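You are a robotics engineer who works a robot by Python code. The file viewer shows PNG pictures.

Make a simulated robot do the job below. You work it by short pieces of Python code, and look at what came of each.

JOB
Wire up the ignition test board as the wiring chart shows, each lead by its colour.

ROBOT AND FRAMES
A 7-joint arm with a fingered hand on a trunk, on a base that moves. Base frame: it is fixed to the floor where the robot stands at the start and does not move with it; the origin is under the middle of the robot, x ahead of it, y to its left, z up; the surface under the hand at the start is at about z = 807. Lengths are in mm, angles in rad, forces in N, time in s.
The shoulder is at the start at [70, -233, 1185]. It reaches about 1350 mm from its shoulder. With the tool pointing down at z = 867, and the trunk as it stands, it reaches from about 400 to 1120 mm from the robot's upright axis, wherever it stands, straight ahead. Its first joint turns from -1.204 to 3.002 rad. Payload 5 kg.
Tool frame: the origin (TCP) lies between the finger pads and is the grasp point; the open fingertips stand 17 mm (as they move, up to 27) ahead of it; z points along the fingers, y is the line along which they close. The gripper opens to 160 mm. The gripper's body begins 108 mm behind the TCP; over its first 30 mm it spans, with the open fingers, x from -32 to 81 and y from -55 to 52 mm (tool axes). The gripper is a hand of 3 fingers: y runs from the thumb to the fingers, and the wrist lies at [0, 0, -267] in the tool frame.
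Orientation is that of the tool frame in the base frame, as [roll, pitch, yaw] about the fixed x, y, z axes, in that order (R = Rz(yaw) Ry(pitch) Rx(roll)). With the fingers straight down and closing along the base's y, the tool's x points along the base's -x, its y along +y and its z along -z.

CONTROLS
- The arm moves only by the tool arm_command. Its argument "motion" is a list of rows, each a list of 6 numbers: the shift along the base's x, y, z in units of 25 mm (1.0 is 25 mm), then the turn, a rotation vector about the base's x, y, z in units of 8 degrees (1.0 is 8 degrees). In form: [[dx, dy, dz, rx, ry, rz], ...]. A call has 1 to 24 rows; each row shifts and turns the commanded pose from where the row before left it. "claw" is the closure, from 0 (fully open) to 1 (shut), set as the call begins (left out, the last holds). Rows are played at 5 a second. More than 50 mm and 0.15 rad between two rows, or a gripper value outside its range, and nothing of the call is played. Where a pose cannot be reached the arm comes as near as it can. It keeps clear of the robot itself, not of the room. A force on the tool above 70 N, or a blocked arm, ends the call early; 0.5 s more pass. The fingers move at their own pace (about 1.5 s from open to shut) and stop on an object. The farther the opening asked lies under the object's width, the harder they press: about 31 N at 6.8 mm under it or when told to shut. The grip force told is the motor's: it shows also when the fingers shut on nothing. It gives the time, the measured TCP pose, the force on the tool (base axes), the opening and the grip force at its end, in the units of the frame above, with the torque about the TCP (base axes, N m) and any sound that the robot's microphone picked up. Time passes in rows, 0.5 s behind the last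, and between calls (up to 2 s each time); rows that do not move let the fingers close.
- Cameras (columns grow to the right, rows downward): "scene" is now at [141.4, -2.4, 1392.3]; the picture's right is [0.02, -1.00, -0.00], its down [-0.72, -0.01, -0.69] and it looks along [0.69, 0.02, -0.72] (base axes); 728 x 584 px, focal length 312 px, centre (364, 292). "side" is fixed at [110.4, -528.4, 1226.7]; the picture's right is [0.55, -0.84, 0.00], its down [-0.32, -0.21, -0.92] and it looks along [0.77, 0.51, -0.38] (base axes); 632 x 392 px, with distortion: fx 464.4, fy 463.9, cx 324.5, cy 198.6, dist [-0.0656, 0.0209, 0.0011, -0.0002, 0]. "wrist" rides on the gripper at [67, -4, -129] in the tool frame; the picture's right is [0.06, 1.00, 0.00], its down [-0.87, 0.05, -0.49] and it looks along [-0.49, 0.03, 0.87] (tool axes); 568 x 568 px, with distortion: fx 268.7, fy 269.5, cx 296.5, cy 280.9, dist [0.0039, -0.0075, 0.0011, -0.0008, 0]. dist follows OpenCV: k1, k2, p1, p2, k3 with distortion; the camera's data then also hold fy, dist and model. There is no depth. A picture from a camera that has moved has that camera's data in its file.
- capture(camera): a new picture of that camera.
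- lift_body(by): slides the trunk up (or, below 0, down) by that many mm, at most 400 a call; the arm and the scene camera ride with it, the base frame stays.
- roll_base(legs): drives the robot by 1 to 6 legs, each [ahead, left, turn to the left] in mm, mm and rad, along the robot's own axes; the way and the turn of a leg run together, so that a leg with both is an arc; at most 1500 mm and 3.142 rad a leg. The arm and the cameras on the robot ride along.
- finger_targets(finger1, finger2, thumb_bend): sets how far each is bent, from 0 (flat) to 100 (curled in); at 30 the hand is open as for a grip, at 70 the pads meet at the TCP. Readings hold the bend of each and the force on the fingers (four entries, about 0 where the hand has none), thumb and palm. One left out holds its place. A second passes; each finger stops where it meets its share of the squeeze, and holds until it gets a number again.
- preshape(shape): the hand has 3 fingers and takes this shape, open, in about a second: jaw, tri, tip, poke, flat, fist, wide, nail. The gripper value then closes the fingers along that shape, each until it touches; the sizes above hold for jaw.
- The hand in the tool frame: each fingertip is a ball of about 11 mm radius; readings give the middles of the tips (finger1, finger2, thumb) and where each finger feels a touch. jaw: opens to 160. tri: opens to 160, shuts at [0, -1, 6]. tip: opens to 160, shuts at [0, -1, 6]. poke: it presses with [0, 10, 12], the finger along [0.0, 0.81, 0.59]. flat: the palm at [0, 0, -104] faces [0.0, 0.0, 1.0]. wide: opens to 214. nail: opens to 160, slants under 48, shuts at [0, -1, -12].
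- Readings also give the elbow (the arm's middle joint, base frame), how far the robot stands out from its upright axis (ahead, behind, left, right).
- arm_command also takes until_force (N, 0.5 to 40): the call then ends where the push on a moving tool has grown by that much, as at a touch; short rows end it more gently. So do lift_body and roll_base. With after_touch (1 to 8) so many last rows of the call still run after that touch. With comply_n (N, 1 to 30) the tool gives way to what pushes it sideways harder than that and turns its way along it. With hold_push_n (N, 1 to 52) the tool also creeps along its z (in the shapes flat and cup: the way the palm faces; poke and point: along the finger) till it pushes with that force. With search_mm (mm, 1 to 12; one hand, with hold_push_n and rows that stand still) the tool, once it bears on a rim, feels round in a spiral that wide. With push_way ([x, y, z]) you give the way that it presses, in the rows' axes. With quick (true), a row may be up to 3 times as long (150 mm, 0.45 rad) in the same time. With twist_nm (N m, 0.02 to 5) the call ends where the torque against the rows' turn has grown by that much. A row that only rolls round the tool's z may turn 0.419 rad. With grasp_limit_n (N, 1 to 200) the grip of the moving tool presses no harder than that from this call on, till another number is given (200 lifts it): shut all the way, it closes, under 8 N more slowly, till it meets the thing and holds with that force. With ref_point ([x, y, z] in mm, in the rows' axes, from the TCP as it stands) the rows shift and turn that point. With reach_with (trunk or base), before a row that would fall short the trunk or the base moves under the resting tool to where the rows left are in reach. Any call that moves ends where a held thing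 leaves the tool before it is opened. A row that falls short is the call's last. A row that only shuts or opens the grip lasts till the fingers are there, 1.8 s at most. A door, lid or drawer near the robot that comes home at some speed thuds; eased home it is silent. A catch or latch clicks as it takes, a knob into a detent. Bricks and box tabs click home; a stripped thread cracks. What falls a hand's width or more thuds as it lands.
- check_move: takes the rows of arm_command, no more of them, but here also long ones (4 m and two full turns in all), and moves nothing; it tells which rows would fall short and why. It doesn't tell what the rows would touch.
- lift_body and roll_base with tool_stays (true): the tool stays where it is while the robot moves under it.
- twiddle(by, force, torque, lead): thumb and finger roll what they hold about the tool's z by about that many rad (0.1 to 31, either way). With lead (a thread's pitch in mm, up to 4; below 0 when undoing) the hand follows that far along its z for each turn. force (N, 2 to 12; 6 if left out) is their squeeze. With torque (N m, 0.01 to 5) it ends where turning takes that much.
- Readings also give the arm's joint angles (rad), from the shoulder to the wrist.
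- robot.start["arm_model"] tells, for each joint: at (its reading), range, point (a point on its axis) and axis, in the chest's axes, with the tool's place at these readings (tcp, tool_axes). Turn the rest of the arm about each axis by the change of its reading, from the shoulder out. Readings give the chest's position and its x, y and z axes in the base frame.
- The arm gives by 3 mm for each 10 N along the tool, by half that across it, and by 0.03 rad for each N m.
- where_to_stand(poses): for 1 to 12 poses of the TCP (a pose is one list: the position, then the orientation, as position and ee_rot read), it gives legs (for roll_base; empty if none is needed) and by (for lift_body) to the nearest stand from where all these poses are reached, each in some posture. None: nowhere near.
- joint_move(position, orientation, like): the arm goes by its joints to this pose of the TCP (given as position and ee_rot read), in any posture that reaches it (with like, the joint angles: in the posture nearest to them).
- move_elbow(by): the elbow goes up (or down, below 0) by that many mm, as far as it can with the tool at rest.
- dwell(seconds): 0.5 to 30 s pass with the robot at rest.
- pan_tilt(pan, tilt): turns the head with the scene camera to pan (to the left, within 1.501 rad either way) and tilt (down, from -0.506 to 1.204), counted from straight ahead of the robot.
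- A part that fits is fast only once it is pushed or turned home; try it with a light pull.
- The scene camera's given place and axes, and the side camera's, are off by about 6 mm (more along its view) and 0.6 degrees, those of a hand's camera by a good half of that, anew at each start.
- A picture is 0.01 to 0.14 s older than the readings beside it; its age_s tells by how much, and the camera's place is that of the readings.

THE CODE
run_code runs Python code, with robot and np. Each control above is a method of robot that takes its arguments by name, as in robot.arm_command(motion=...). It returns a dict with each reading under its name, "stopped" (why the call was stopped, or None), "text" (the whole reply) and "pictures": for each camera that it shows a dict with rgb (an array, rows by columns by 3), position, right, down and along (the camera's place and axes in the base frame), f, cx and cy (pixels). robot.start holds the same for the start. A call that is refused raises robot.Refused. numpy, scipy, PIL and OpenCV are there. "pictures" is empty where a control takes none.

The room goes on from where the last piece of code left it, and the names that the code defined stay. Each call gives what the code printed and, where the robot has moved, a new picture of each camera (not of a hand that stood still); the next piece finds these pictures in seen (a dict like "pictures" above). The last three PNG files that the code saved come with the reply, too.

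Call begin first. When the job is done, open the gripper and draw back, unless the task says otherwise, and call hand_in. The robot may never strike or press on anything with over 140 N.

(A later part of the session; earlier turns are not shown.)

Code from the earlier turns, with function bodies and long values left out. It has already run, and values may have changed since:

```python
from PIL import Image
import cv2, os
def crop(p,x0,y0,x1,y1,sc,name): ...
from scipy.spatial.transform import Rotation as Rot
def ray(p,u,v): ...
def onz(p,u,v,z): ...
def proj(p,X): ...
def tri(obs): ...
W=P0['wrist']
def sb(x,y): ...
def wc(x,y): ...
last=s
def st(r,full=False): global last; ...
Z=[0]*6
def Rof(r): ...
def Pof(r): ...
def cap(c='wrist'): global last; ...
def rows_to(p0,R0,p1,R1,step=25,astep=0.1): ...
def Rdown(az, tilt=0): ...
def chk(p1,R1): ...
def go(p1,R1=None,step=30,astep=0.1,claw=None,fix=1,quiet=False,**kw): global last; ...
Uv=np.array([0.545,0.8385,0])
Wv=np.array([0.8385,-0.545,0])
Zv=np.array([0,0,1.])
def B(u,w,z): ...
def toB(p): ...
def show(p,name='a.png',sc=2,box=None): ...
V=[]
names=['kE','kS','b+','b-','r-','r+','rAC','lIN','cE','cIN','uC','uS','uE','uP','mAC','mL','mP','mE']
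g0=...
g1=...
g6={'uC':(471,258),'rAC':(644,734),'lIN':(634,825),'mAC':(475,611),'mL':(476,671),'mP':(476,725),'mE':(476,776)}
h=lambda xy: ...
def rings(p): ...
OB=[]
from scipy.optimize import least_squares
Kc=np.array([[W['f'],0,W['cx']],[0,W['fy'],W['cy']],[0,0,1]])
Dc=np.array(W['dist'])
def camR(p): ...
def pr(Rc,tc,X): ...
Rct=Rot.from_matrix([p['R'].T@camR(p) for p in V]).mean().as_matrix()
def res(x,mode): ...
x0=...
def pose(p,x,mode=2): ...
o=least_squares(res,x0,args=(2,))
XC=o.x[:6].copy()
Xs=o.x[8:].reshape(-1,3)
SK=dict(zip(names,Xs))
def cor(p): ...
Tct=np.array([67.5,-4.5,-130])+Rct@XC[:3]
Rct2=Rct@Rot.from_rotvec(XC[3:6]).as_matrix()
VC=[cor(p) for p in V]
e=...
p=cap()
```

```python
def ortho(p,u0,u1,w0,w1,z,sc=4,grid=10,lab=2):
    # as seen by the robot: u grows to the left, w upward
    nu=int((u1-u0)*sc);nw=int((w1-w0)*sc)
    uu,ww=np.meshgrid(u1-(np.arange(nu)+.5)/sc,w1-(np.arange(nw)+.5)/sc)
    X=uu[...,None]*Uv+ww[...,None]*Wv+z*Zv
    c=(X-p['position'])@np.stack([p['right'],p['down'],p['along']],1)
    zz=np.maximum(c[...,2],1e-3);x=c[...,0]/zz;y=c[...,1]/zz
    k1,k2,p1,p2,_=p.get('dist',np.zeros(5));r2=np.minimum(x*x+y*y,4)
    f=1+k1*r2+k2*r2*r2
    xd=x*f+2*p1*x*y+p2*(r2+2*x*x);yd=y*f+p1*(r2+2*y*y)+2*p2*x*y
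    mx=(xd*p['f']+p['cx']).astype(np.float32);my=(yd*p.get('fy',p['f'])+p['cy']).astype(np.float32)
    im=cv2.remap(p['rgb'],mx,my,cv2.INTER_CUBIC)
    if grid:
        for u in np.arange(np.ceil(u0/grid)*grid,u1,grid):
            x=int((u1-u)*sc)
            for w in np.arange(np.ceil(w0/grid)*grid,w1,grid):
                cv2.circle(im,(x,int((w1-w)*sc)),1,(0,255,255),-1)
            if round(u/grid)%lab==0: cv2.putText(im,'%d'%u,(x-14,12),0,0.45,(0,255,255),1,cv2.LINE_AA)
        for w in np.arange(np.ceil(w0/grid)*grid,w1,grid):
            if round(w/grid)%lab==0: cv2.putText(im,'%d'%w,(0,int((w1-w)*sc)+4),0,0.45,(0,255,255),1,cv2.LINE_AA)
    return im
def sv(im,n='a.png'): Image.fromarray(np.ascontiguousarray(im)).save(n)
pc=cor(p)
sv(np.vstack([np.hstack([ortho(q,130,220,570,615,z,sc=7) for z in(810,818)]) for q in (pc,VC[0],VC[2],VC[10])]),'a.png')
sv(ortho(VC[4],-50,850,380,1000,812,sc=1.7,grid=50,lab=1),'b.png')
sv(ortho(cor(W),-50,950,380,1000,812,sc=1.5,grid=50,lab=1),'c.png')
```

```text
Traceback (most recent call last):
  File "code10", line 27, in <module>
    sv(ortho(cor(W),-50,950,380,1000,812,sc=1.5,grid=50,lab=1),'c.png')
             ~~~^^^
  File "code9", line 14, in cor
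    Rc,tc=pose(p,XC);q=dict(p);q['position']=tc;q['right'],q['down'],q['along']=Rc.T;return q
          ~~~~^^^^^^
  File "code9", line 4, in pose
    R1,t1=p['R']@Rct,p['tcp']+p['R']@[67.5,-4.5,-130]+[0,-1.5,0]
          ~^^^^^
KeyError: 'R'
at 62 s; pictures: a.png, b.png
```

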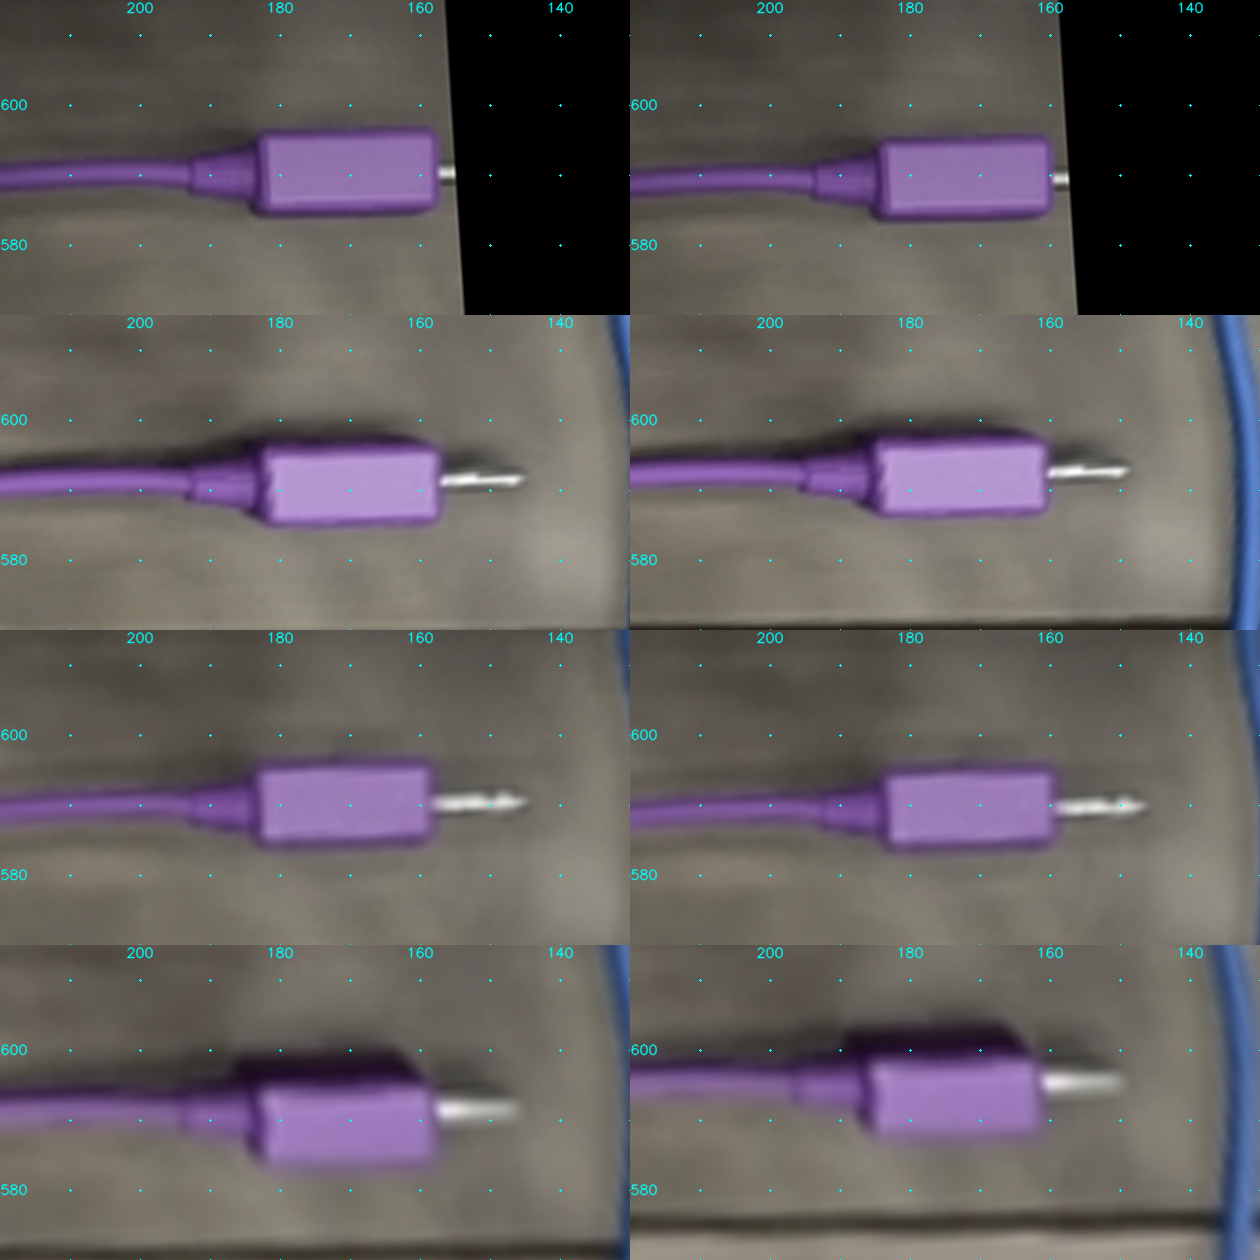

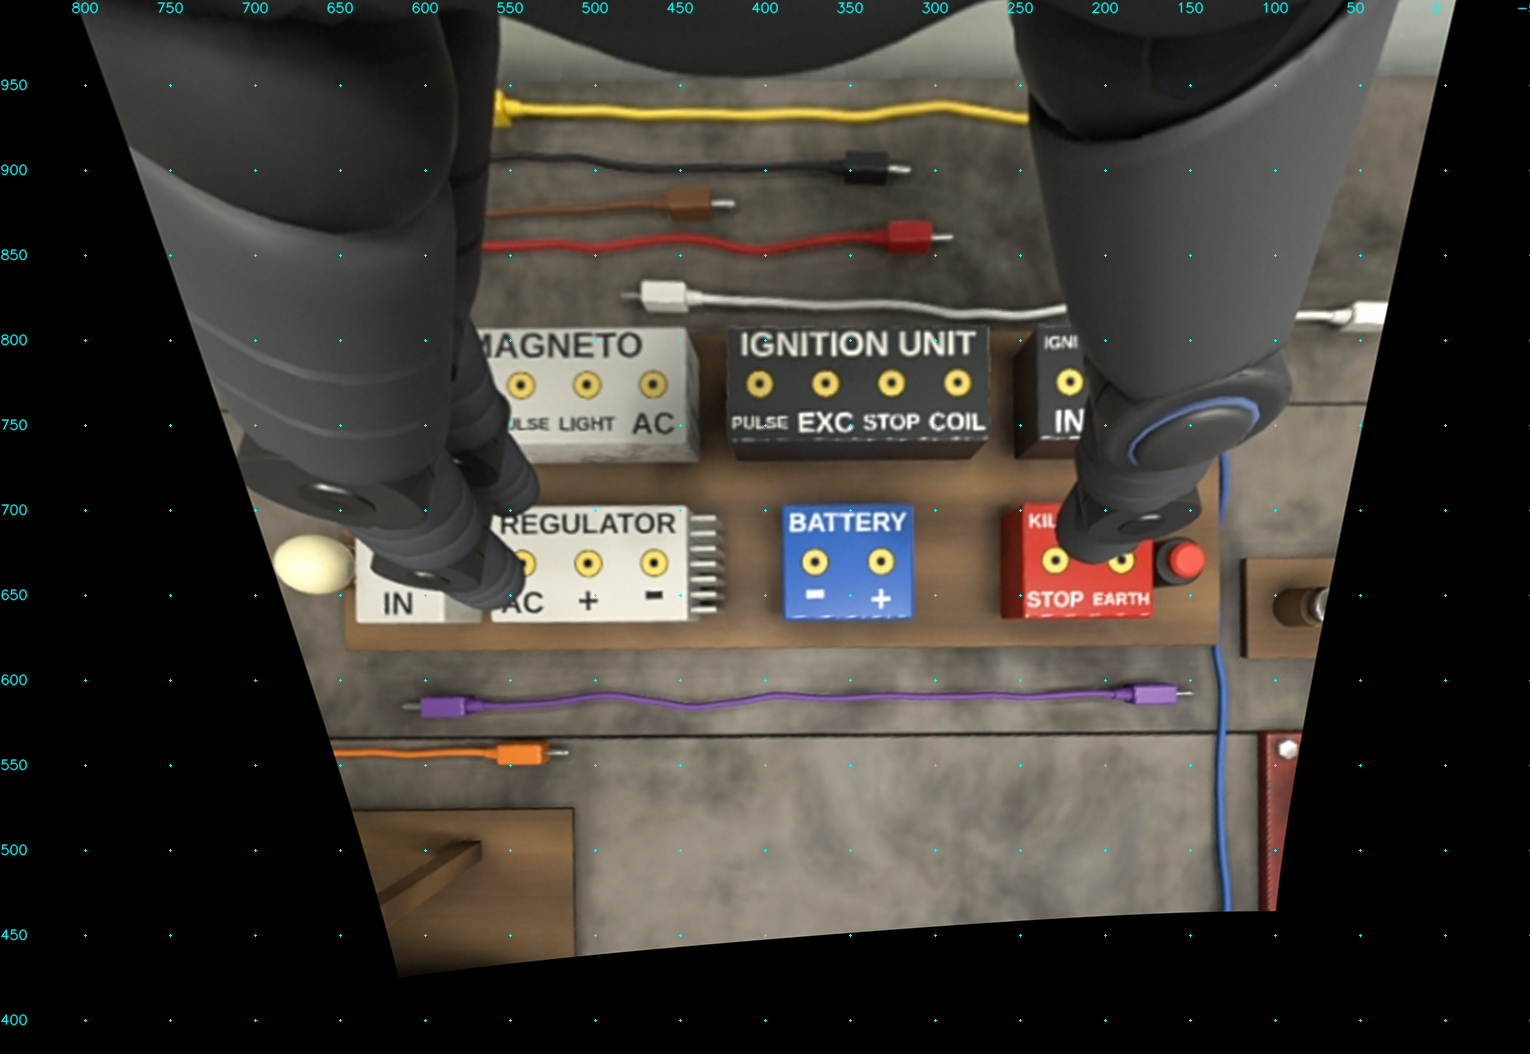

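```python
go(B(300,520,1000),Rdown(237,0))
def ft(quiet=False,**k):
    global last
    r=robot.finger_targets(**k);last=r
    if not quiet: print(k,'tips',r['fingertips'],'bend',r['bend'],'ff',r['finger forces'],'w',r['width'],'gf',r['grasp_force'],'F',r['force'],r['stopped'] or '')
    return r
for b in (0,10,20,30,40,50,60,65,70,75,80,90,100):
    ft(finger1=30,finger2=b,thumb_bend=30,quiet=True);r=robot.dwell(seconds=0.5);print(b,r['fingertips'][1],r['bend'])
for b in (60,65,70,75,80):
    ft(finger1=b,thumb_bend=b,quiet=True);r=robot.dwell(seconds=0.5);print(b,r['fingertips'],r['bend'],r['finger forces'])
ft(finger1=66,thumb_bend=66)
b=cap('side');c=cap('scene')
sv(cv2.resize(b['rgb'][30:230,90:290],None,fx=5,fy=5,interpolation=cv2.INTER_CUBIC),'b.png')
```

```text
t 63.9 pos [598.9, -32.0, 997.2] rot [-3.141, 0.001, -2.148] F [0.3, 0.6, 0.0] T [0.04, 0.01, 0.01] w 96.8 gf 0.0 stop None
   q [2.192, 0.435, -1.929, 2.145, -1.199, 0.421, 0.695] elbow [504.8, -439.5, 1479.4]
0 [-15.1, 116.7, -8.0] [30.0, 10.0, 28.0]
10 [-14.7, 116.1, -7.2] [30.0, 10.0, 22.0]
20 [-14.9, 103.7, -0.4] [30.0, 19.0, 24.0]
30 [-15.2, 91.5, 4.9] [30.0, 30.0, 29.0]
40 [-15.3, 70.9, 7.7] [30.0, 40.0, 31.0]
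50 [-15.5, 50.3, 5.7] [30.0, 50.0, 31.0]
60 [-14.3, 30.8, 7.2] [30.0, 60.0, 32.0]
65 [-15.2, 21.0, 6.7] [30.0, 65.0, 31.0]
70 [-14.9, 10.9, 6.4] [30.0, 70.0, 30.0]
75 [-15.5, 0.8, -1.2] [30.0, 75.0, 30.0]
80 [-14.0, -8.8, -10.1] [30.0, 80.0, 30.0]
90 [-14.9, -21.6, -30.8] [30.0, 90.0, 30.0]
100 [-15.3, -24.7, -53.1] [30.0, 100.0, 31.0]
60 [[15.5, 31.3, 7.7], [-15.3, -24.7, -53.1], [-0.4, -47.1, 10.0]] [60.0, 100.0, 34.0] [0.0, 0.0, 0.0, 0.1, 0.1, 0.0]
65 [[15.0, 21.5, 6.1], [-15.3, -24.7, -53.1], [-0.2, -14.0, -3.1]] [65.0, 100.0, 66.0] [0.0, 0.0, 0.0, 0.0, 0.0, 0.0]
70 [[14.4, 11.2, 5.8], [-15.3, -24.7, -53.1], [0.0, -4.3, -2.7]] [70.0, 100.0, 72.0] [0.0, 0.1, 0.1, 0.0, 0.0, 0.0]
75 [[14.8, 7.0, 3.1], [-15.3, -25.5, -52.3], [-1.0, -0.7, -5.7]] [72.0, 100.0, 74.0] [0.0, 0.0, 0.0, 0.0, 0.0, 0.0]
80 [[14.7, 7.8, 0.8], [-15.3, -25.5, -52.3], [0.4, 2.1, -6.9]] [72.0, 100.0, 75.0] [0.0, 0.0, 0.0, 0.0, 0.0, 0.0]
{'finger1': 66, 'thumb_bend': 66} tips [[15.3, 19.0, 7.1], [-15.2, -25.2, -52.7], [-0.3, -12.0, -2.2]] bend [66.0, 100.0, 67.0] ff [0.0, 0.0, 0.0, 0.1, 0.0, 0.1] w 20.1 gf 0.0 F [0.0, 1.0, 0.3]
at 92 s; pictures: scene, wrist, side, b.png
```

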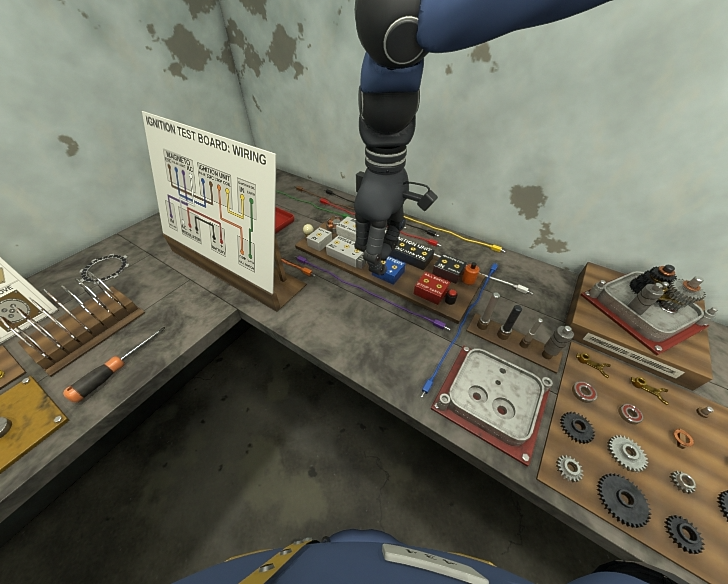

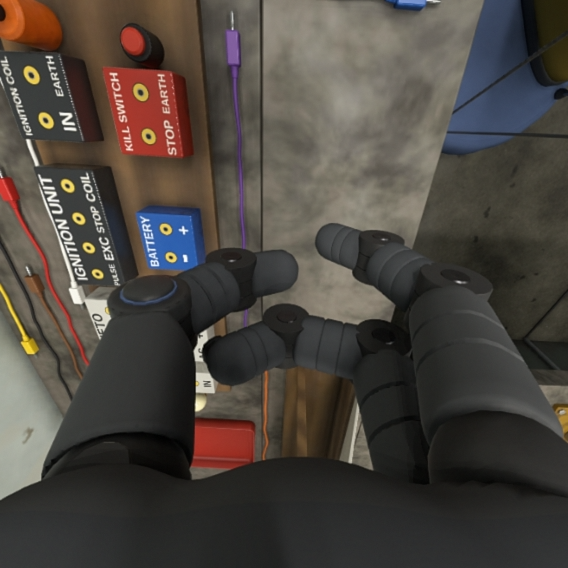

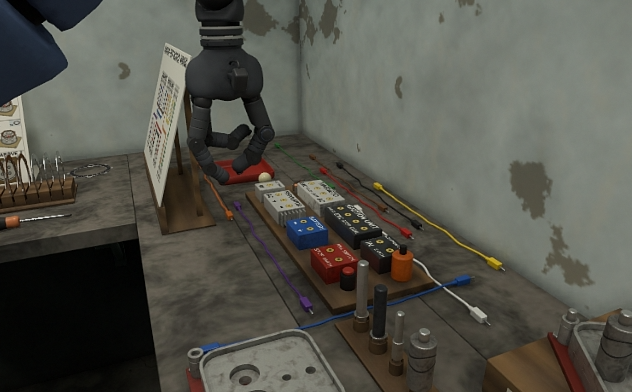

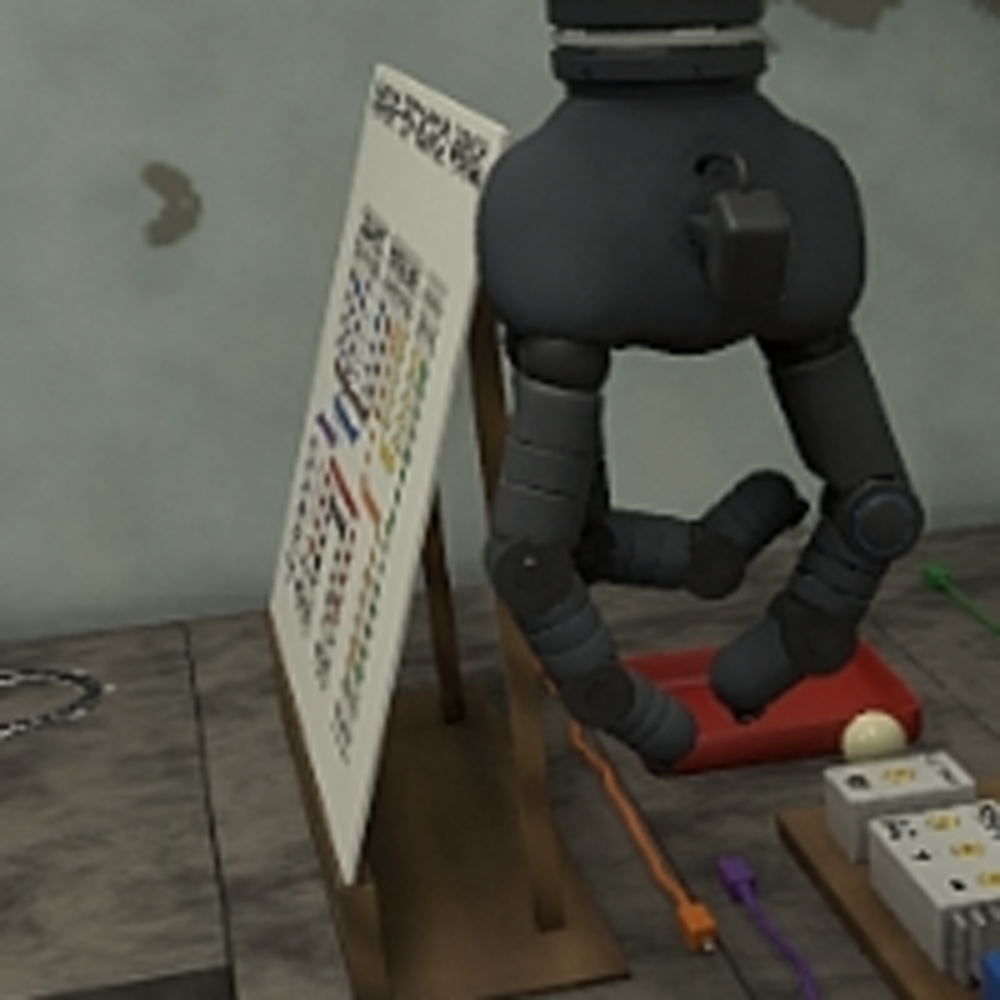

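```python
for sh in ('poke','fist','flat','tri','wide','jaw'):
    r=robot.preshape(shape=sh);r=robot.dwell(seconds=0.5);print(sh,r['fingertips'],r['bend'],r['width'])
    if sh in('poke','fist'):
        b=cap('side');sv(cv2.resize(b['rgb'][30:230,120:320],None,fx=4,fy=4,interpolation=cv2.INTER_CUBIC),sh+'.png')
    if sh in ('tri','wide'):
        r=robot.arm_command(motion=[Z]*3,claw=0.92);print('  ',r['fingertips'],r['bend'],r['width'])
last=r
for b in (30,40,50,55,60,62,64,66,68,70,75,80,90,100,70,65,60,55,50):
    ft(finger1=30,finger2=30,thumb_bend=b,quiet=True);r=robot.dwell(seconds=0.5);print(b,r['fingertips'][2],r['bend'])
```

```text
poke [[15.2, 14.3, -38.9], [-15.0, 13.7, -41.0], [0.1, 0.3, 4.7]] [81.0, 81.0, 34.0] 0.2
fist [[14.7, -33.2, -11.1], [-15.2, -32.5, -10.8], [0.1, -1.4, -6.4]] [86.0, 86.0, 71.0] 0.2
flat [[14.5, -1.2, 13.5], [-15.1, -0.5, 12.1], [-0.2, 15.0, 8.4]] [71.0, 71.0, 19.0] 152.3
tri [[15.0, 4.9, 9.1], [-14.9, 4.8, 9.0], [0.0, 16.3, 3.5]] [71.0, 71.0, 33.0] 0.0
   [[15.2, -6.0, -2.2], [-15.5, -5.1, -2.5], [0.3, 5.3, -4.4]] [77.0, 77.0, 82.0] 0.0
wide [[14.8, 117.5, -12.3], [-15.2, 117.7, -10.7], [-0.4, -119.2, -15.6]] [8.0, 9.0, 0.0] 213.4
   [[15.8, 17.8, 5.2], [-15.4, 17.9, 6.0], [-0.3, -19.8, 5.1]] [66.0, 66.0, 66.0] 16.2
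jaw [[15.6, 91.0, 6.9], [-15.0, 90.4, 5.7], [0.0, -91.3, 4.5]] [30.0, 30.0, 30.0] 159.3
30 [0.0, -91.3, 4.5] [30.0, 30.0, 30.0]
40 [0.2, -80.5, 3.5] [30.0, 30.0, 34.0]
50 [-0.2, -47.3, 2.7] [30.0, 30.0, 46.0]
55 [0.4, -38.6, 2.7] [30.0, 30.0, 55.0]
60 [0.0, -29.7, 3.8] [30.0, 30.0, 60.0]
62 [-0.5, -26.6, 3.4] [30.0, 30.0, 62.0]
64 [-0.5, -23.2, 4.6] [30.0, 30.0, 64.0]
66 [-0.1, -20.3, 5.1] [30.0, 30.0, 66.0]
68 [-0.1, -16.5, 6.3] [30.0, 30.0, 68.0]
70 [0.4, -12.0, 5.6] [30.0, 30.0, 70.0]
75 [-0.6, -2.7, -1.6] [30.0, 30.0, 75.0]
80 [0.2, 8.3, -7.7] [30.0, 30.0, 80.0]
90 [0.4, 22.0, -21.2] [30.0, 30.0, 90.0]
100 [0.5, 33.1, -43.2] [30.0, 30.0, 99.0]
70 [0.5, -11.8, 5.7] [30.0, 30.0, 71.0]
65 [-0.3, -22.3, 5.1] [30.0, 30.0, 66.0]
60 [0.3, -29.8, 3.5] [30.0, 30.0, 60.0]
55 [0.5, -39.3, 4.0] [30.0, 30.0, 55.0]
50 [-1.0, -47.8, 4.1] [30.0, 30.0, 44.0]
at 140 s; pictures: scene, wrist, side, poke.png, fist.png
```

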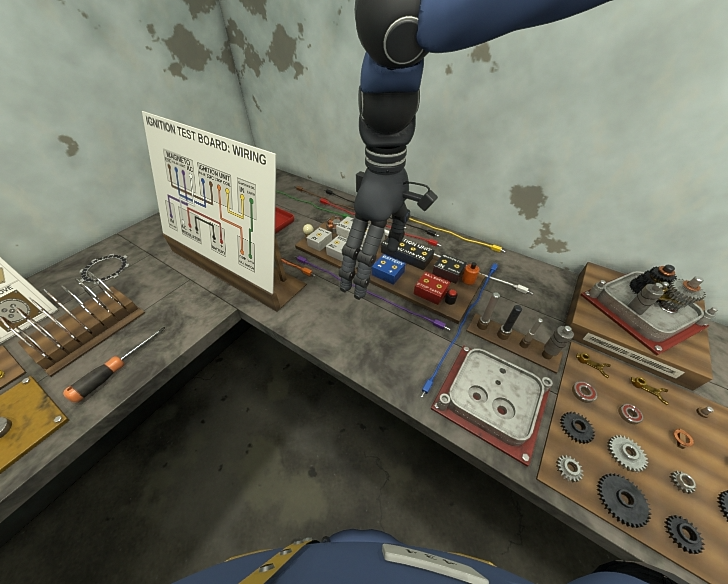

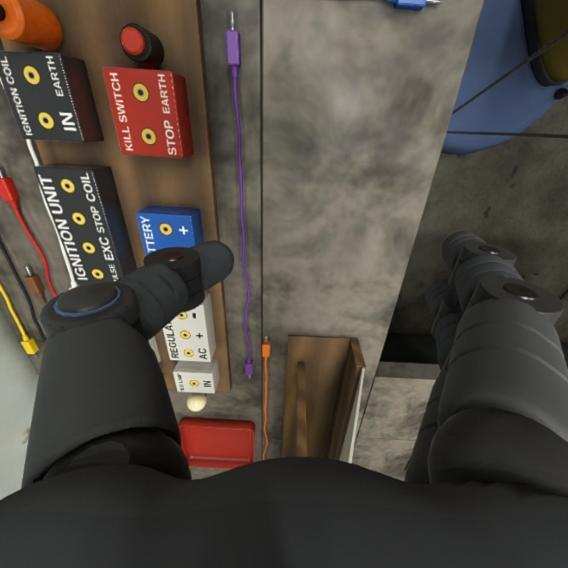

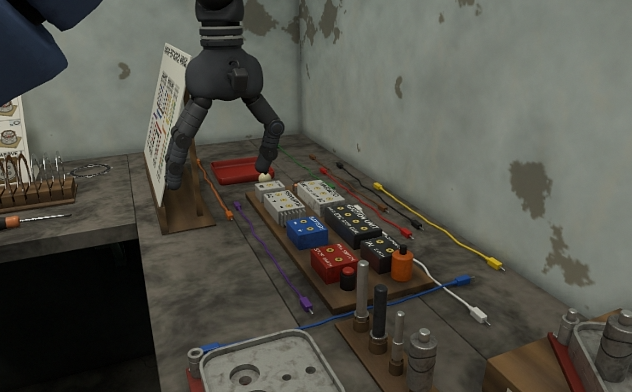

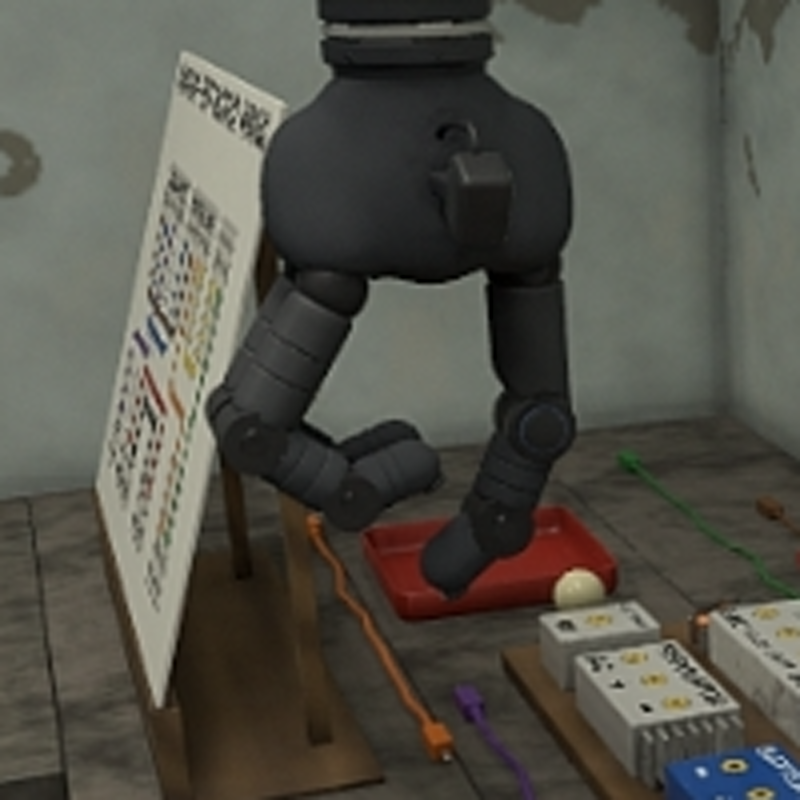

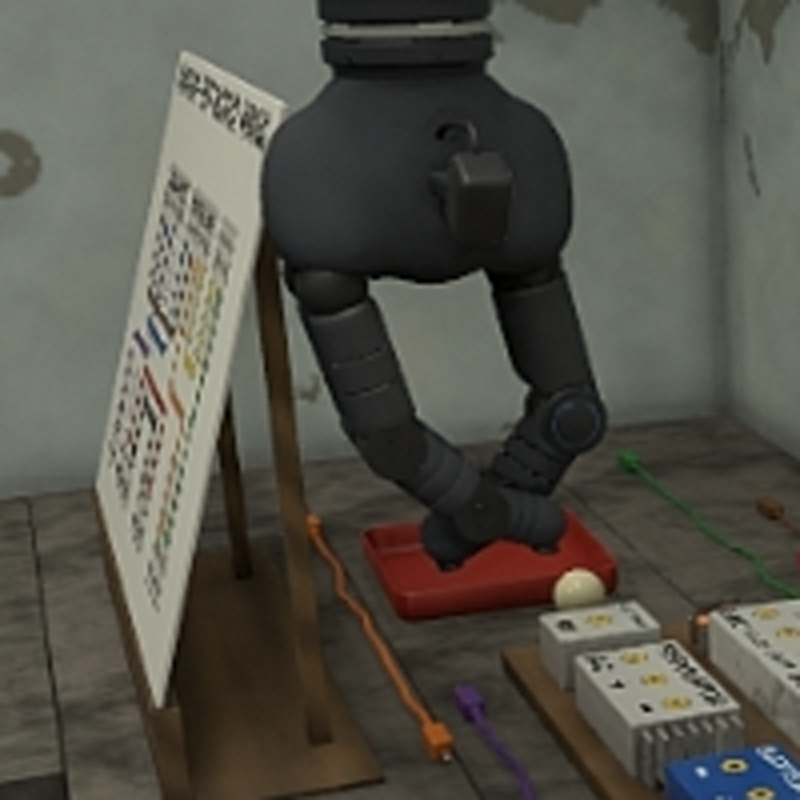

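```python
def tview(p,plane='x',val=0,a0=-90,a1=90,b0=-150,b1=40,sc=5,grid=10):
    # picture rectified on a plane of the tool frame; horizontal axis y (plane x) or x (plane y), vertical z
    na=int((a1-a0)*sc);nb=int((b1-b0)*sc)
    aa,bb=np.meshgrid(a0+(np.arange(na)+.5)/sc,b0+(np.arange(nb)+.5)/sc)
    T=np.stack([aa*0+val,aa,bb] if plane=='x' else [aa,aa*0+val,bb],-1)
    X=T@p['R'].T+p['tcp']
    im=samp(p,X)
    for a in np.arange(a0,a1,grid):
        for b in np.arange(b0,b1,grid): cv2.circle(im,(int((a-a0)*sc),int((b-b0)*sc)),1,(0,255,255),-1)
        if a%20==0: cv2.putText(im,'%d'%a,(int((a-a0)*sc)-12,12),0,0.45,(255,255,0),1,cv2.LINE_AA)
    for b in np.arange(b0,b1,grid):
        if b%20==0: cv2.putText(im,'%d'%b,(0,int((b-b0)*sc)+4),0,0.45,(255,255,0),1,cv2.LINE_AA)
    return im
def samp(p,X,gam=None):
    c=(X-p['position'])@np.stack([p['right'],p['down'],p['along']],1)
    zz=np.maximum(c[...,2],1e-3);x=c[...,0]/zz;y=c[...,1]/zz
    k1,k2,p1,p2,_=p.get('dist',np.zeros(5));r2=np.minimum(x*x+y*y,4)
    f=1+k1*r2+k2*r2*r2
    xd=x*f+2*p1*x*y+p2*(r2+2*x*x);yd=y*f+p1*(r2+2*y*y)+2*p2*x*y
    return cv2.remap(p['rgb'],(xd*p['f']+p['cx']).astype(np.float32),(yd*p.get('fy',p['f'])+p['cy']).astype(np.float32),cv2.INTER_CUBIC)
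def gam(im,g=0.6): return (255*(im/255.)**g).astype(np.uint8)
st(robot.preshape(shape='jaw'))
ft(finger2=100);ft(finger1=60,thumb_bend=60);st(robot.dwell(seconds=1));print(last['fingertips'],last['bend'])
tp=np.array([520,-200,1010.])
print(chk(tp,Rdown(219,-12)))
go(tp,Rdown(219,-12));b1=cap('side');print(last['fingertips'],last['bend'])
ft(finger1=67,thumb_bend=67);st(robot.dwell(seconds=1));print(last['fingertips'],last['bend']);b2=cap('side')
sv(np.hstack([gam(tview(b1,'x',5,sc=4.5)),gam(tview(b2,'x',5,sc=4.5))]),'a.png')
go(tp,Rdown(129,0));b3=cap('side')
sv(gam(tview(b3,'y',0,-110,110,-300,40,sc=3)),'b.png')
```

```text
t 140.6 pos [601.1, -32.3, 997.1] rot [-3.14, 0.001, -2.148] F [1.1, -1.0, 0.2] T [-0.02, 0.01, -0.01] w 160.0 gf 0.0 stop None
{'finger2': 100} tips [[15.6, 91.0, 6.9], [-15.1, 27.5, 14.4], [0.2, -91.8, 4.9]] bend [29.0, 59.0, 31.0] ff [0.0, 0.0, 0.0, 0.0, 0.0, 0.1] w 168.6 gf 0.0 F [0.7, -0.2, 0.0] 
{'finger1': 60, 'thumb_bend': 60} tips [[15.3, 46.7, 13.2], [-14.4, -20.2, -13.8], [0.3, -41.5, 8.8]] bend [50.0, 84.0, 60.0] ff [0.0, 0.0, 0.0, 0.0, 0.1, 0.0] w 74.1 gf 0.1 F [-0.4, 0.1, -0.1] 
t 144.2 pos [601.1, -32.3, 997.1] rot [-3.14, 0.001, -2.148] F [-0.2, 0.8, 0.1] T [0.01, 0.0, 0.02] w 48.8 gf 0.0 stop None
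[[15.0, 31.6, 7.6], [-14.4, -26.1, -34.0], [0.7, -31.2, 4.9]] [60.0, 92.0, 41.0]
every row is in reach
fingertips at the last pose, as now bent (base frame): [[486.0, -186.0, 1006.0], [552.0, -206.0, 1040.0], [537.0, -225.0, 1006.0]]
t 146.7 pos [518.9, -202.0, 1011.3] rot [-3.141, -0.211, -2.459] F [0.0, 0.2, 0.2] T [0.0, 0.0, -0.01] w 40.6 gf 0.1 stop None
   q [2.365, 0.618, -2.119, 2.299, -1.276, 0.599, 0.843] elbow [419.5, -530.7, 1512.7]
[[15.0, 31.6, 7.6], [-15.3, -25.0, -53.2], [-0.3, -21.9, -3.8]] [60.0, 100.0, 61.0]
{'finger1': 67, 'thumb_bend': 67} tips [[16.2, 16.9, 7.0], [-15.3, -25.0, -53.2], [0.2, -9.8, -3.3]] bend [67.0, 100.0, 68.0] ff [0.0, 0.1, 0.0, 0.0, 0.1, 0.1] w 17.2 gf 0.0 F [0.5, 0.2, -0.4] 
t 148.5 pos [518.9, -201.9, 1011.2] rot [-3.141, -0.211, -2.459] F [-0.5, -0.3, -0.4] T [0.02, 0.03, 0.02] w 17.2 gf 0.1 stop None
[[16.2, 16.9, 7.0], [-15.3, -25.0, -53.2], [0.2, -9.8, -3.3]] [67.0, 100.0, 68.0]
t 152.7 pos [519.6, -200.8, 1010.5] rot [-3.14, 0.006, 2.245] F [0.4, -0.2, 0.4] T [0.02, 0.0, 0.0] w 17.2 gf 0.0 stop None
   q [2.365, 0.756, -2.056, 2.403, -1.227, 0.438, 2.478] elbow [384.3, -592.2, 1482.2]
at 153 s; pictures: scene, wrist, side, a.png, b.png
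```

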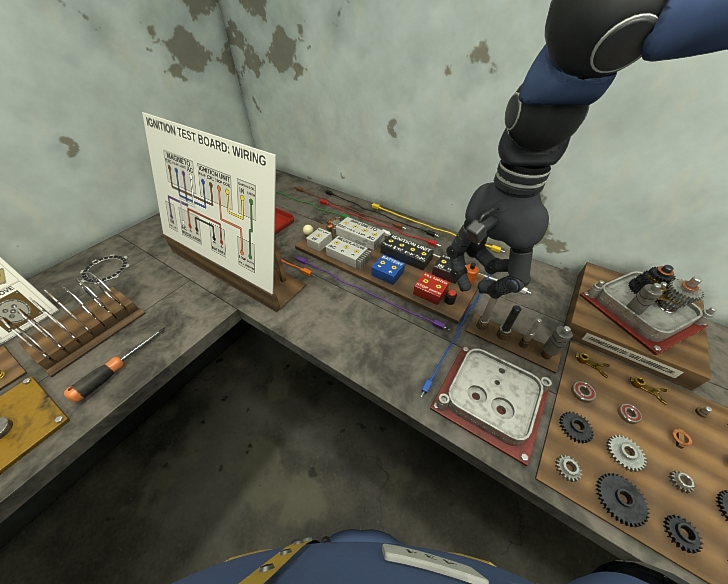

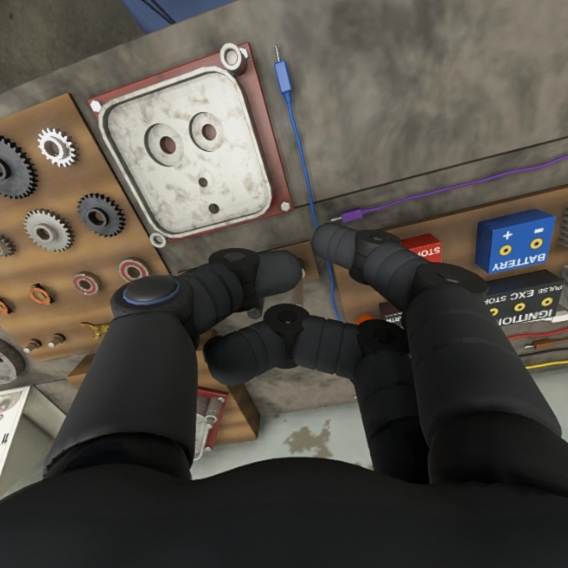

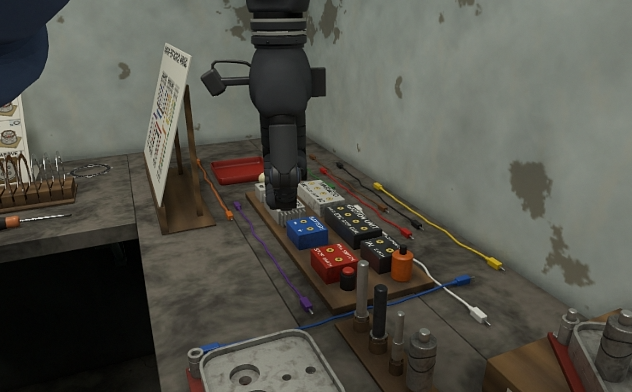

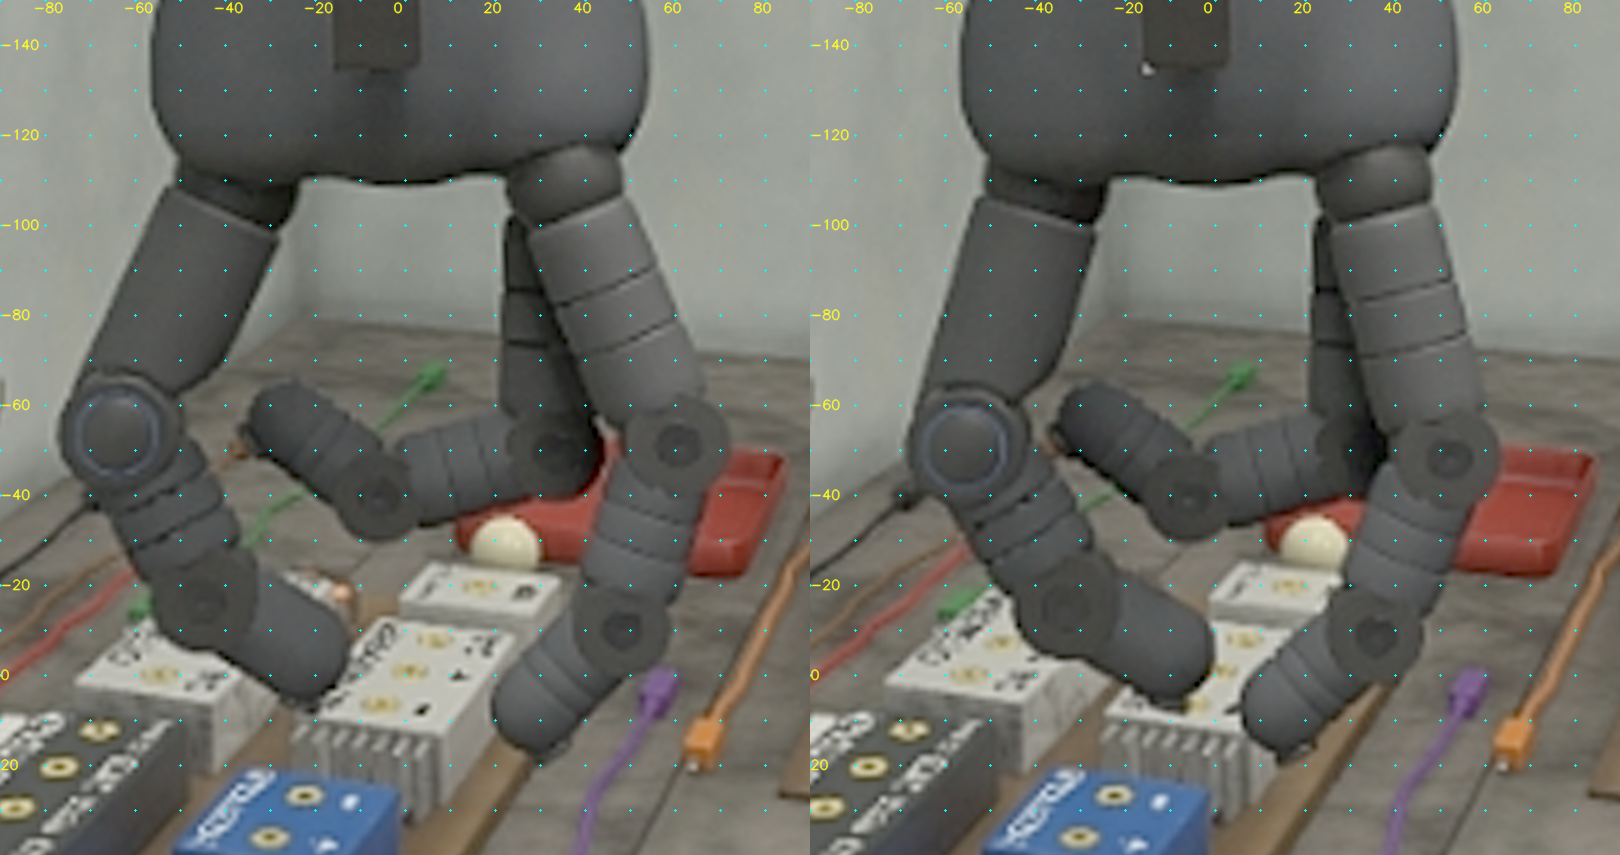

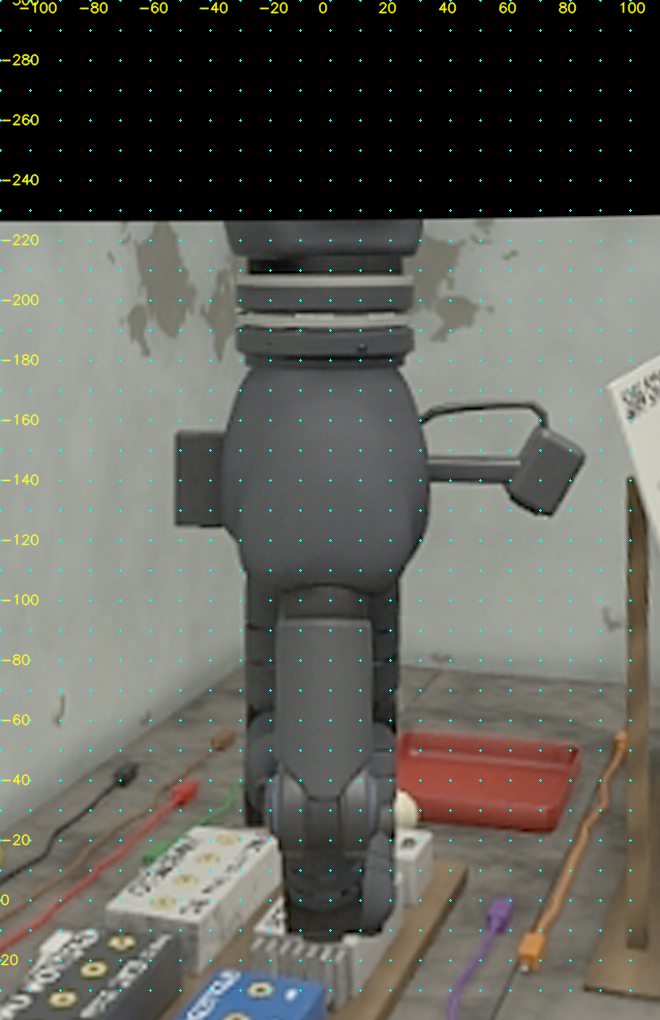

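```python
go(B(300,520,1000),Rdown(237,0),quiet=True)
def fw(t=1.5,**k):
    global last
    robot.finger_targets(**k);r=robot.dwell(seconds=t);last=r
    print(k,r['fingertips'],r['bend'],r['finger forces'],'w',r['width'],'gf',r['grasp_force'],'F',r['force']);return r
robot.preshape(shape='jaw');robot.dwell(seconds=3)
r=robot.arm_command(motion=[Z]*5,claw=0.8);print(r['fingertips'])
fw(3,finger2=100)
fw(finger1=66)
fw(thumb_bend=66)
fw(thumb_bend=60)
fw(thumb_bend=55)
fw(thumb_bend=50)
fw(thumb_bend=45)
fw(finger1=72)
fw(thumb_bend=55)
fw(3,finger2=85)
fw(thumb_bend=60)
fw(thumb_bend=66,finger1=66)
fw(3,finger2=50)
fw(thumb_bend=60)
fw(thumb_bend=66)
```

```text
[[14.5, 25.5, 6.6], [-15.4, 25.8, 6.9], [0.4, -27.5, 5.0]]
{'finger2': 100} [[14.5, 25.5, 6.6], [-14.7, -25.4, -53.1], [0.4, -27.6, 5.3]] [62.0, 100.0, 39.0] [0.0, 0.0, 0.0, 0.0, 0.1, 0.0] w 42.1 gf 0.0 F [0.2, -0.3, 0.5]
{'finger1': 66} [[14.9, 18.0, 6.2], [-14.7, -25.4, -53.1], [0.4, -27.6, 5.3]] [66.0, 100.0, 39.0] [0.0, 0.1, 0.1, 0.1, 0.0, 0.1] w 34.6 gf 0.1 F [-0.1, 0.6, 0.0]
{'thumb_bend': 66} [[14.9, 18.0, 6.2], [-14.7, -25.4, -53.1], [0.1, -11.2, -3.0]] [66.0, 100.0, 67.0] [0.0, 0.0, 0.0, 0.1, 0.1, 0.0] w 19.4 gf 0.0 F [0.1, -0.7, 0.0]
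{'thumb_bend': 60} [[14.9, 18.0, 6.2], [-14.7, -25.4, -53.1], [0.2, -22.2, -3.4]] [66.0, 100.0, 61.0] [0.0, 0.0, 0.0, 0.0, 0.0, 0.0] w 29.3 gf 0.1 F [0.2, -0.3, -0.1]
{'thumb_bend': 55} [[14.9, 18.0, 6.2], [-14.7, -25.4, -53.1], [0.3, -32.4, -2.0]] [66.0, 100.0, 56.0] [0.1, 0.1, 0.0, 0.0, 0.0, 0.0] w 38.2 gf 0.0 F [-0.3, 0.3, 0.2]
{'thumb_bend': 50} [[14.9, 18.0, 6.2], [-14.7, -25.4, -53.1], [-0.5, -41.1, -0.1]] [66.0, 100.0, 44.0] [0.0, 0.0, 0.1, 0.1, 0.0, 0.0] w 46.8 gf 0.1 F [0.6, -0.7, 0.7]
{'thumb_bend': 45} [[14.9, 18.0, 6.2], [-14.7, -25.4, -53.1], [0.4, -51.9, 0.6]] [66.0, 100.0, 41.0] [0.1, 0.0, 0.0, 0.0, 0.0, 0.0] w 56.2 gf 0.0 F [-0.2, 0.1, 0.1]
{'finger1': 72} [[15.2, 5.8, 3.6], [-14.7, -25.4, -53.1], [0.4, -51.9, 0.6]] [72.0, 100.0, 42.0] [0.1, 0.1, 0.0, 0.0, 0.0, 0.1] w 43.8 gf 0.0 F [0.6, -0.6, 0.2]
{'thumb_bend': 55} [[15.2, 5.8, 3.6], [-14.7, -25.4, -53.1], [-0.1, -31.0, -1.6]] [72.0, 100.0, 56.0] [0.0, 0.0, 0.0, 0.0, 0.1, 0.0] w 26.3 gf 0.0 F [-0.9, -0.3, 0.2]
{'finger2': 85} [[15.2, 5.8, 3.6], [-14.9, -15.7, -20.4], [-0.1, -31.0, -1.6]] [72.0, 85.0, 56.0] [0.1, 0.0, 0.0, 0.0, 0.1, 0.0] w 26.3 gf 0.1 F [0.0, 0.2, 0.5]
{'thumb_bend': 60} [[15.2, 5.8, 3.6], [-14.9, -15.7, -20.4], [-0.6, -23.3, -2.9]] [72.0, 85.0, 61.0] [0.0, 0.0, 0.0, 0.0, 0.0, 0.0] w 18.7 gf 0.1 F [-0.2, 0.1, -0.4]
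{'thumb_bend': 66, 'finger1': 66} [[14.5, 18.6, 6.4], [-15.0, -13.7, -18.5], [0.3, -16.4, 0.5]] [66.0, 84.0, 66.0] [0.0, 0.0, 0.1, 0.0, 0.0, 0.1] w 23.1 gf 0.1 F [1.1, -0.3, 0.5]
{'finger2': 50} [[14.5, 18.6, 6.4], [-14.6, 50.1, 6.5], [0.1, -19.5, 4.1]] [66.0, 50.0, 66.0] [0.1, 0.0, 0.0, 0.0, 0.0, 0.0] w 26.4 gf 0.1 F [-0.1, -0.5, -0.1]
{'thumb_bend': 60} [[14.5, 18.6, 6.4], [-14.6, 50.1, 6.5], [0.2, -31.6, 4.9]] [66.0, 50.0, 60.0] [0.1, 0.0, 0.0, 0.0, 0.0, 0.0] w 37.5 gf 0.0 F [-0.4, 0.4, 0.9]
{'thumb_bend': 66} [[14.5, 18.6, 6.4], [-14.6, 50.1, 6.5], [0.0, -19.8, 4.3]] [66.0, 50.0, 66.0] [0.1, 0.0, 0.0, 0.1, 0.0, 0.0] w 26.2 gf 0.0 F [-0.4, -0.3, -0.6]
at 206 s; pictures: scene, wrist, side
```

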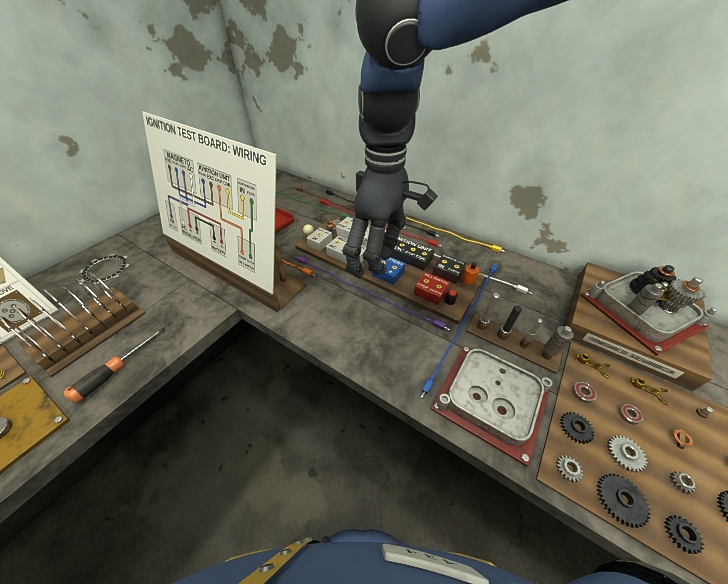

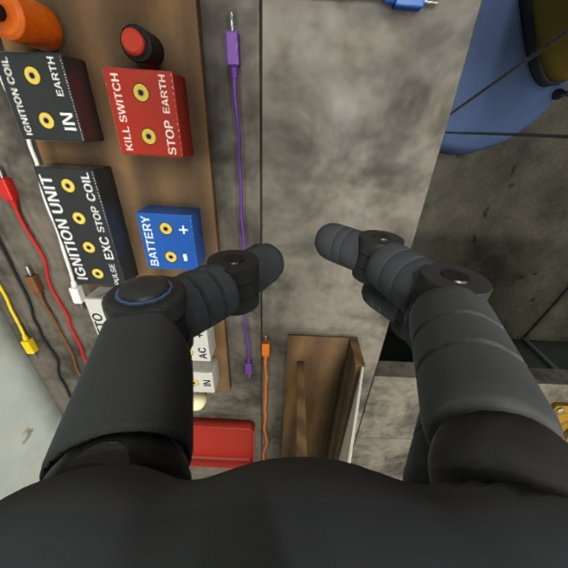

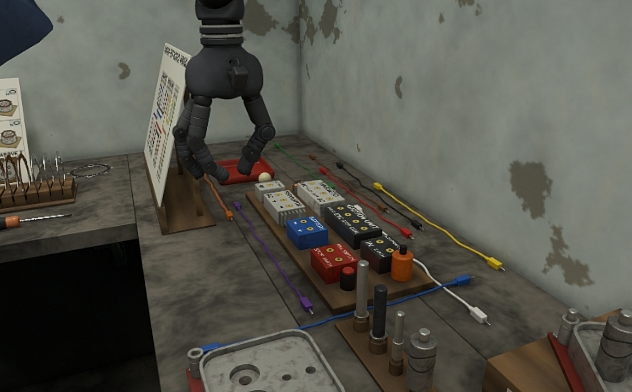

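```python
def rot_from(a_w,d_w,a_t,d_t):
    def fr(a,d):
        a=a/np.linalg.norm(a);d=d-a*(a@d);d/=np.linalg.norm(d);return np.stack([a,d,np.cross(a,d)],1)
    return fr(np.array(a_w,float),np.array(d_w,float))@fr(a_t,d_t).T
def handset():
    global last
    robot.preshape(shape='jaw');robot.dwell(seconds=3)
    robot.arm_command(motion=[Z]*10,claw=0.97)
    fw(3.5,finger2=100,finger1=60)
handset()
TH=np.array(last['fingertips'][2]);print(TH)
TH=np.array([0,-14.5,5.]);F1=np.array([15,14.0,6.3])
def setgrip(theta):
    global nT,aT,dT,PC
    nT=(F1-TH)/np.linalg.norm(F1-TH);PC=(F1+TH)/2
    zp=np.array([0,0,1.])-nT*nT[2];zp/=np.linalg.norm(zp);m=np.cross(nT,zp)
    t=np.radians(theta);aT=zp*np.sin(t)+m*np.cos(t);dT=zp*np.cos(t)-m*np.sin(t)
setgrip(45);print(nT,aT,dT,PC)
def azv(az): return np.array([np.cos(np.radians(az)),np.sin(np.radians(az)),0])
def Rpick(az): return rot_from(azv(az),-Zv,aT,dT)     # az: the way the pin points
def Rins(az): return rot_from(-Zv,azv(az),aT,dT)      # az: the way the hand points
def gop(pw,R,**k): return go(np.array(pw)-R@PC,R,**k)
def pinch(): return Pof(last)+Rof(last)@PC
R=Rpick(237)
print(chk(B(250,560,950)-R@PC,R))
print(chk(B(173,590,820)-R@PC,R))
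for az in (57,237,327): print(az,chk(B(488,756,880)-Rins(az)@PC,Rins(az)))
```

```text
{'finger2': 100, 'finger1': 60} [[15.2, 31.1, 6.1], [-14.3, -8.9, -6.4], [0.0, -18.1, 5.9]] [60.0, 79.0, 68.0] [0.0, 0.0, 0.0, 0.0, 0.1, 0.1] w 35.9 gf 0.1 F [-0.8, 0.0, 0.2]
[  0.  -18.1   5.9]
[0.47 0.88 0.04] [ 0.61 -0.35  0.71] [-0.64  0.3   0.71] [ 7.5  -0.25  5.65]
every row is in reach
fingertips at the last pose, as now bent (base frame): [[585.0, -74.0, 945.0], [633.0, -90.0, 946.0], [623.0, -108.0, 950.0]]
every row is in reach
fingertips at the last pose, as now bent (base frame): [[568.0, -155.0, 815.0], [617.0, -170.0, 816.0], [606.0, -188.0, 820.0]]
57 every row is in reach
fingertips at the last pose, as now bent (base frame): [[879.0, 17.0, 885.0], [919.0, -10.0, 898.0], [917.0, -14.0, 878.0]]
237 would fall short: row 6, 7, 8, 9, 10 (row 6: joint 3, 5 at its end (1 is at the shoulder); short by 4.0 mm and 0.035 rad; the last pose is in reach with the trunk moved by 250.0 mm; with reach_with the robot looks for a place from which the rows are in reach)
fingertips at the last pose, as now bent (base frame): [[924.0, -23.0, 885.0], [884.0, 4.0, 899.0], [885.0, 8.0, 878.0]]
327 every row is in reach
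fingertips at the last pose, as now bent (base frame): [[922.0, 20.0, 885.0], [894.0, -20.0, 898.0], [890.0, -19.0, 878.0]]
at 220 s; pictures: scene, wrist, side
```

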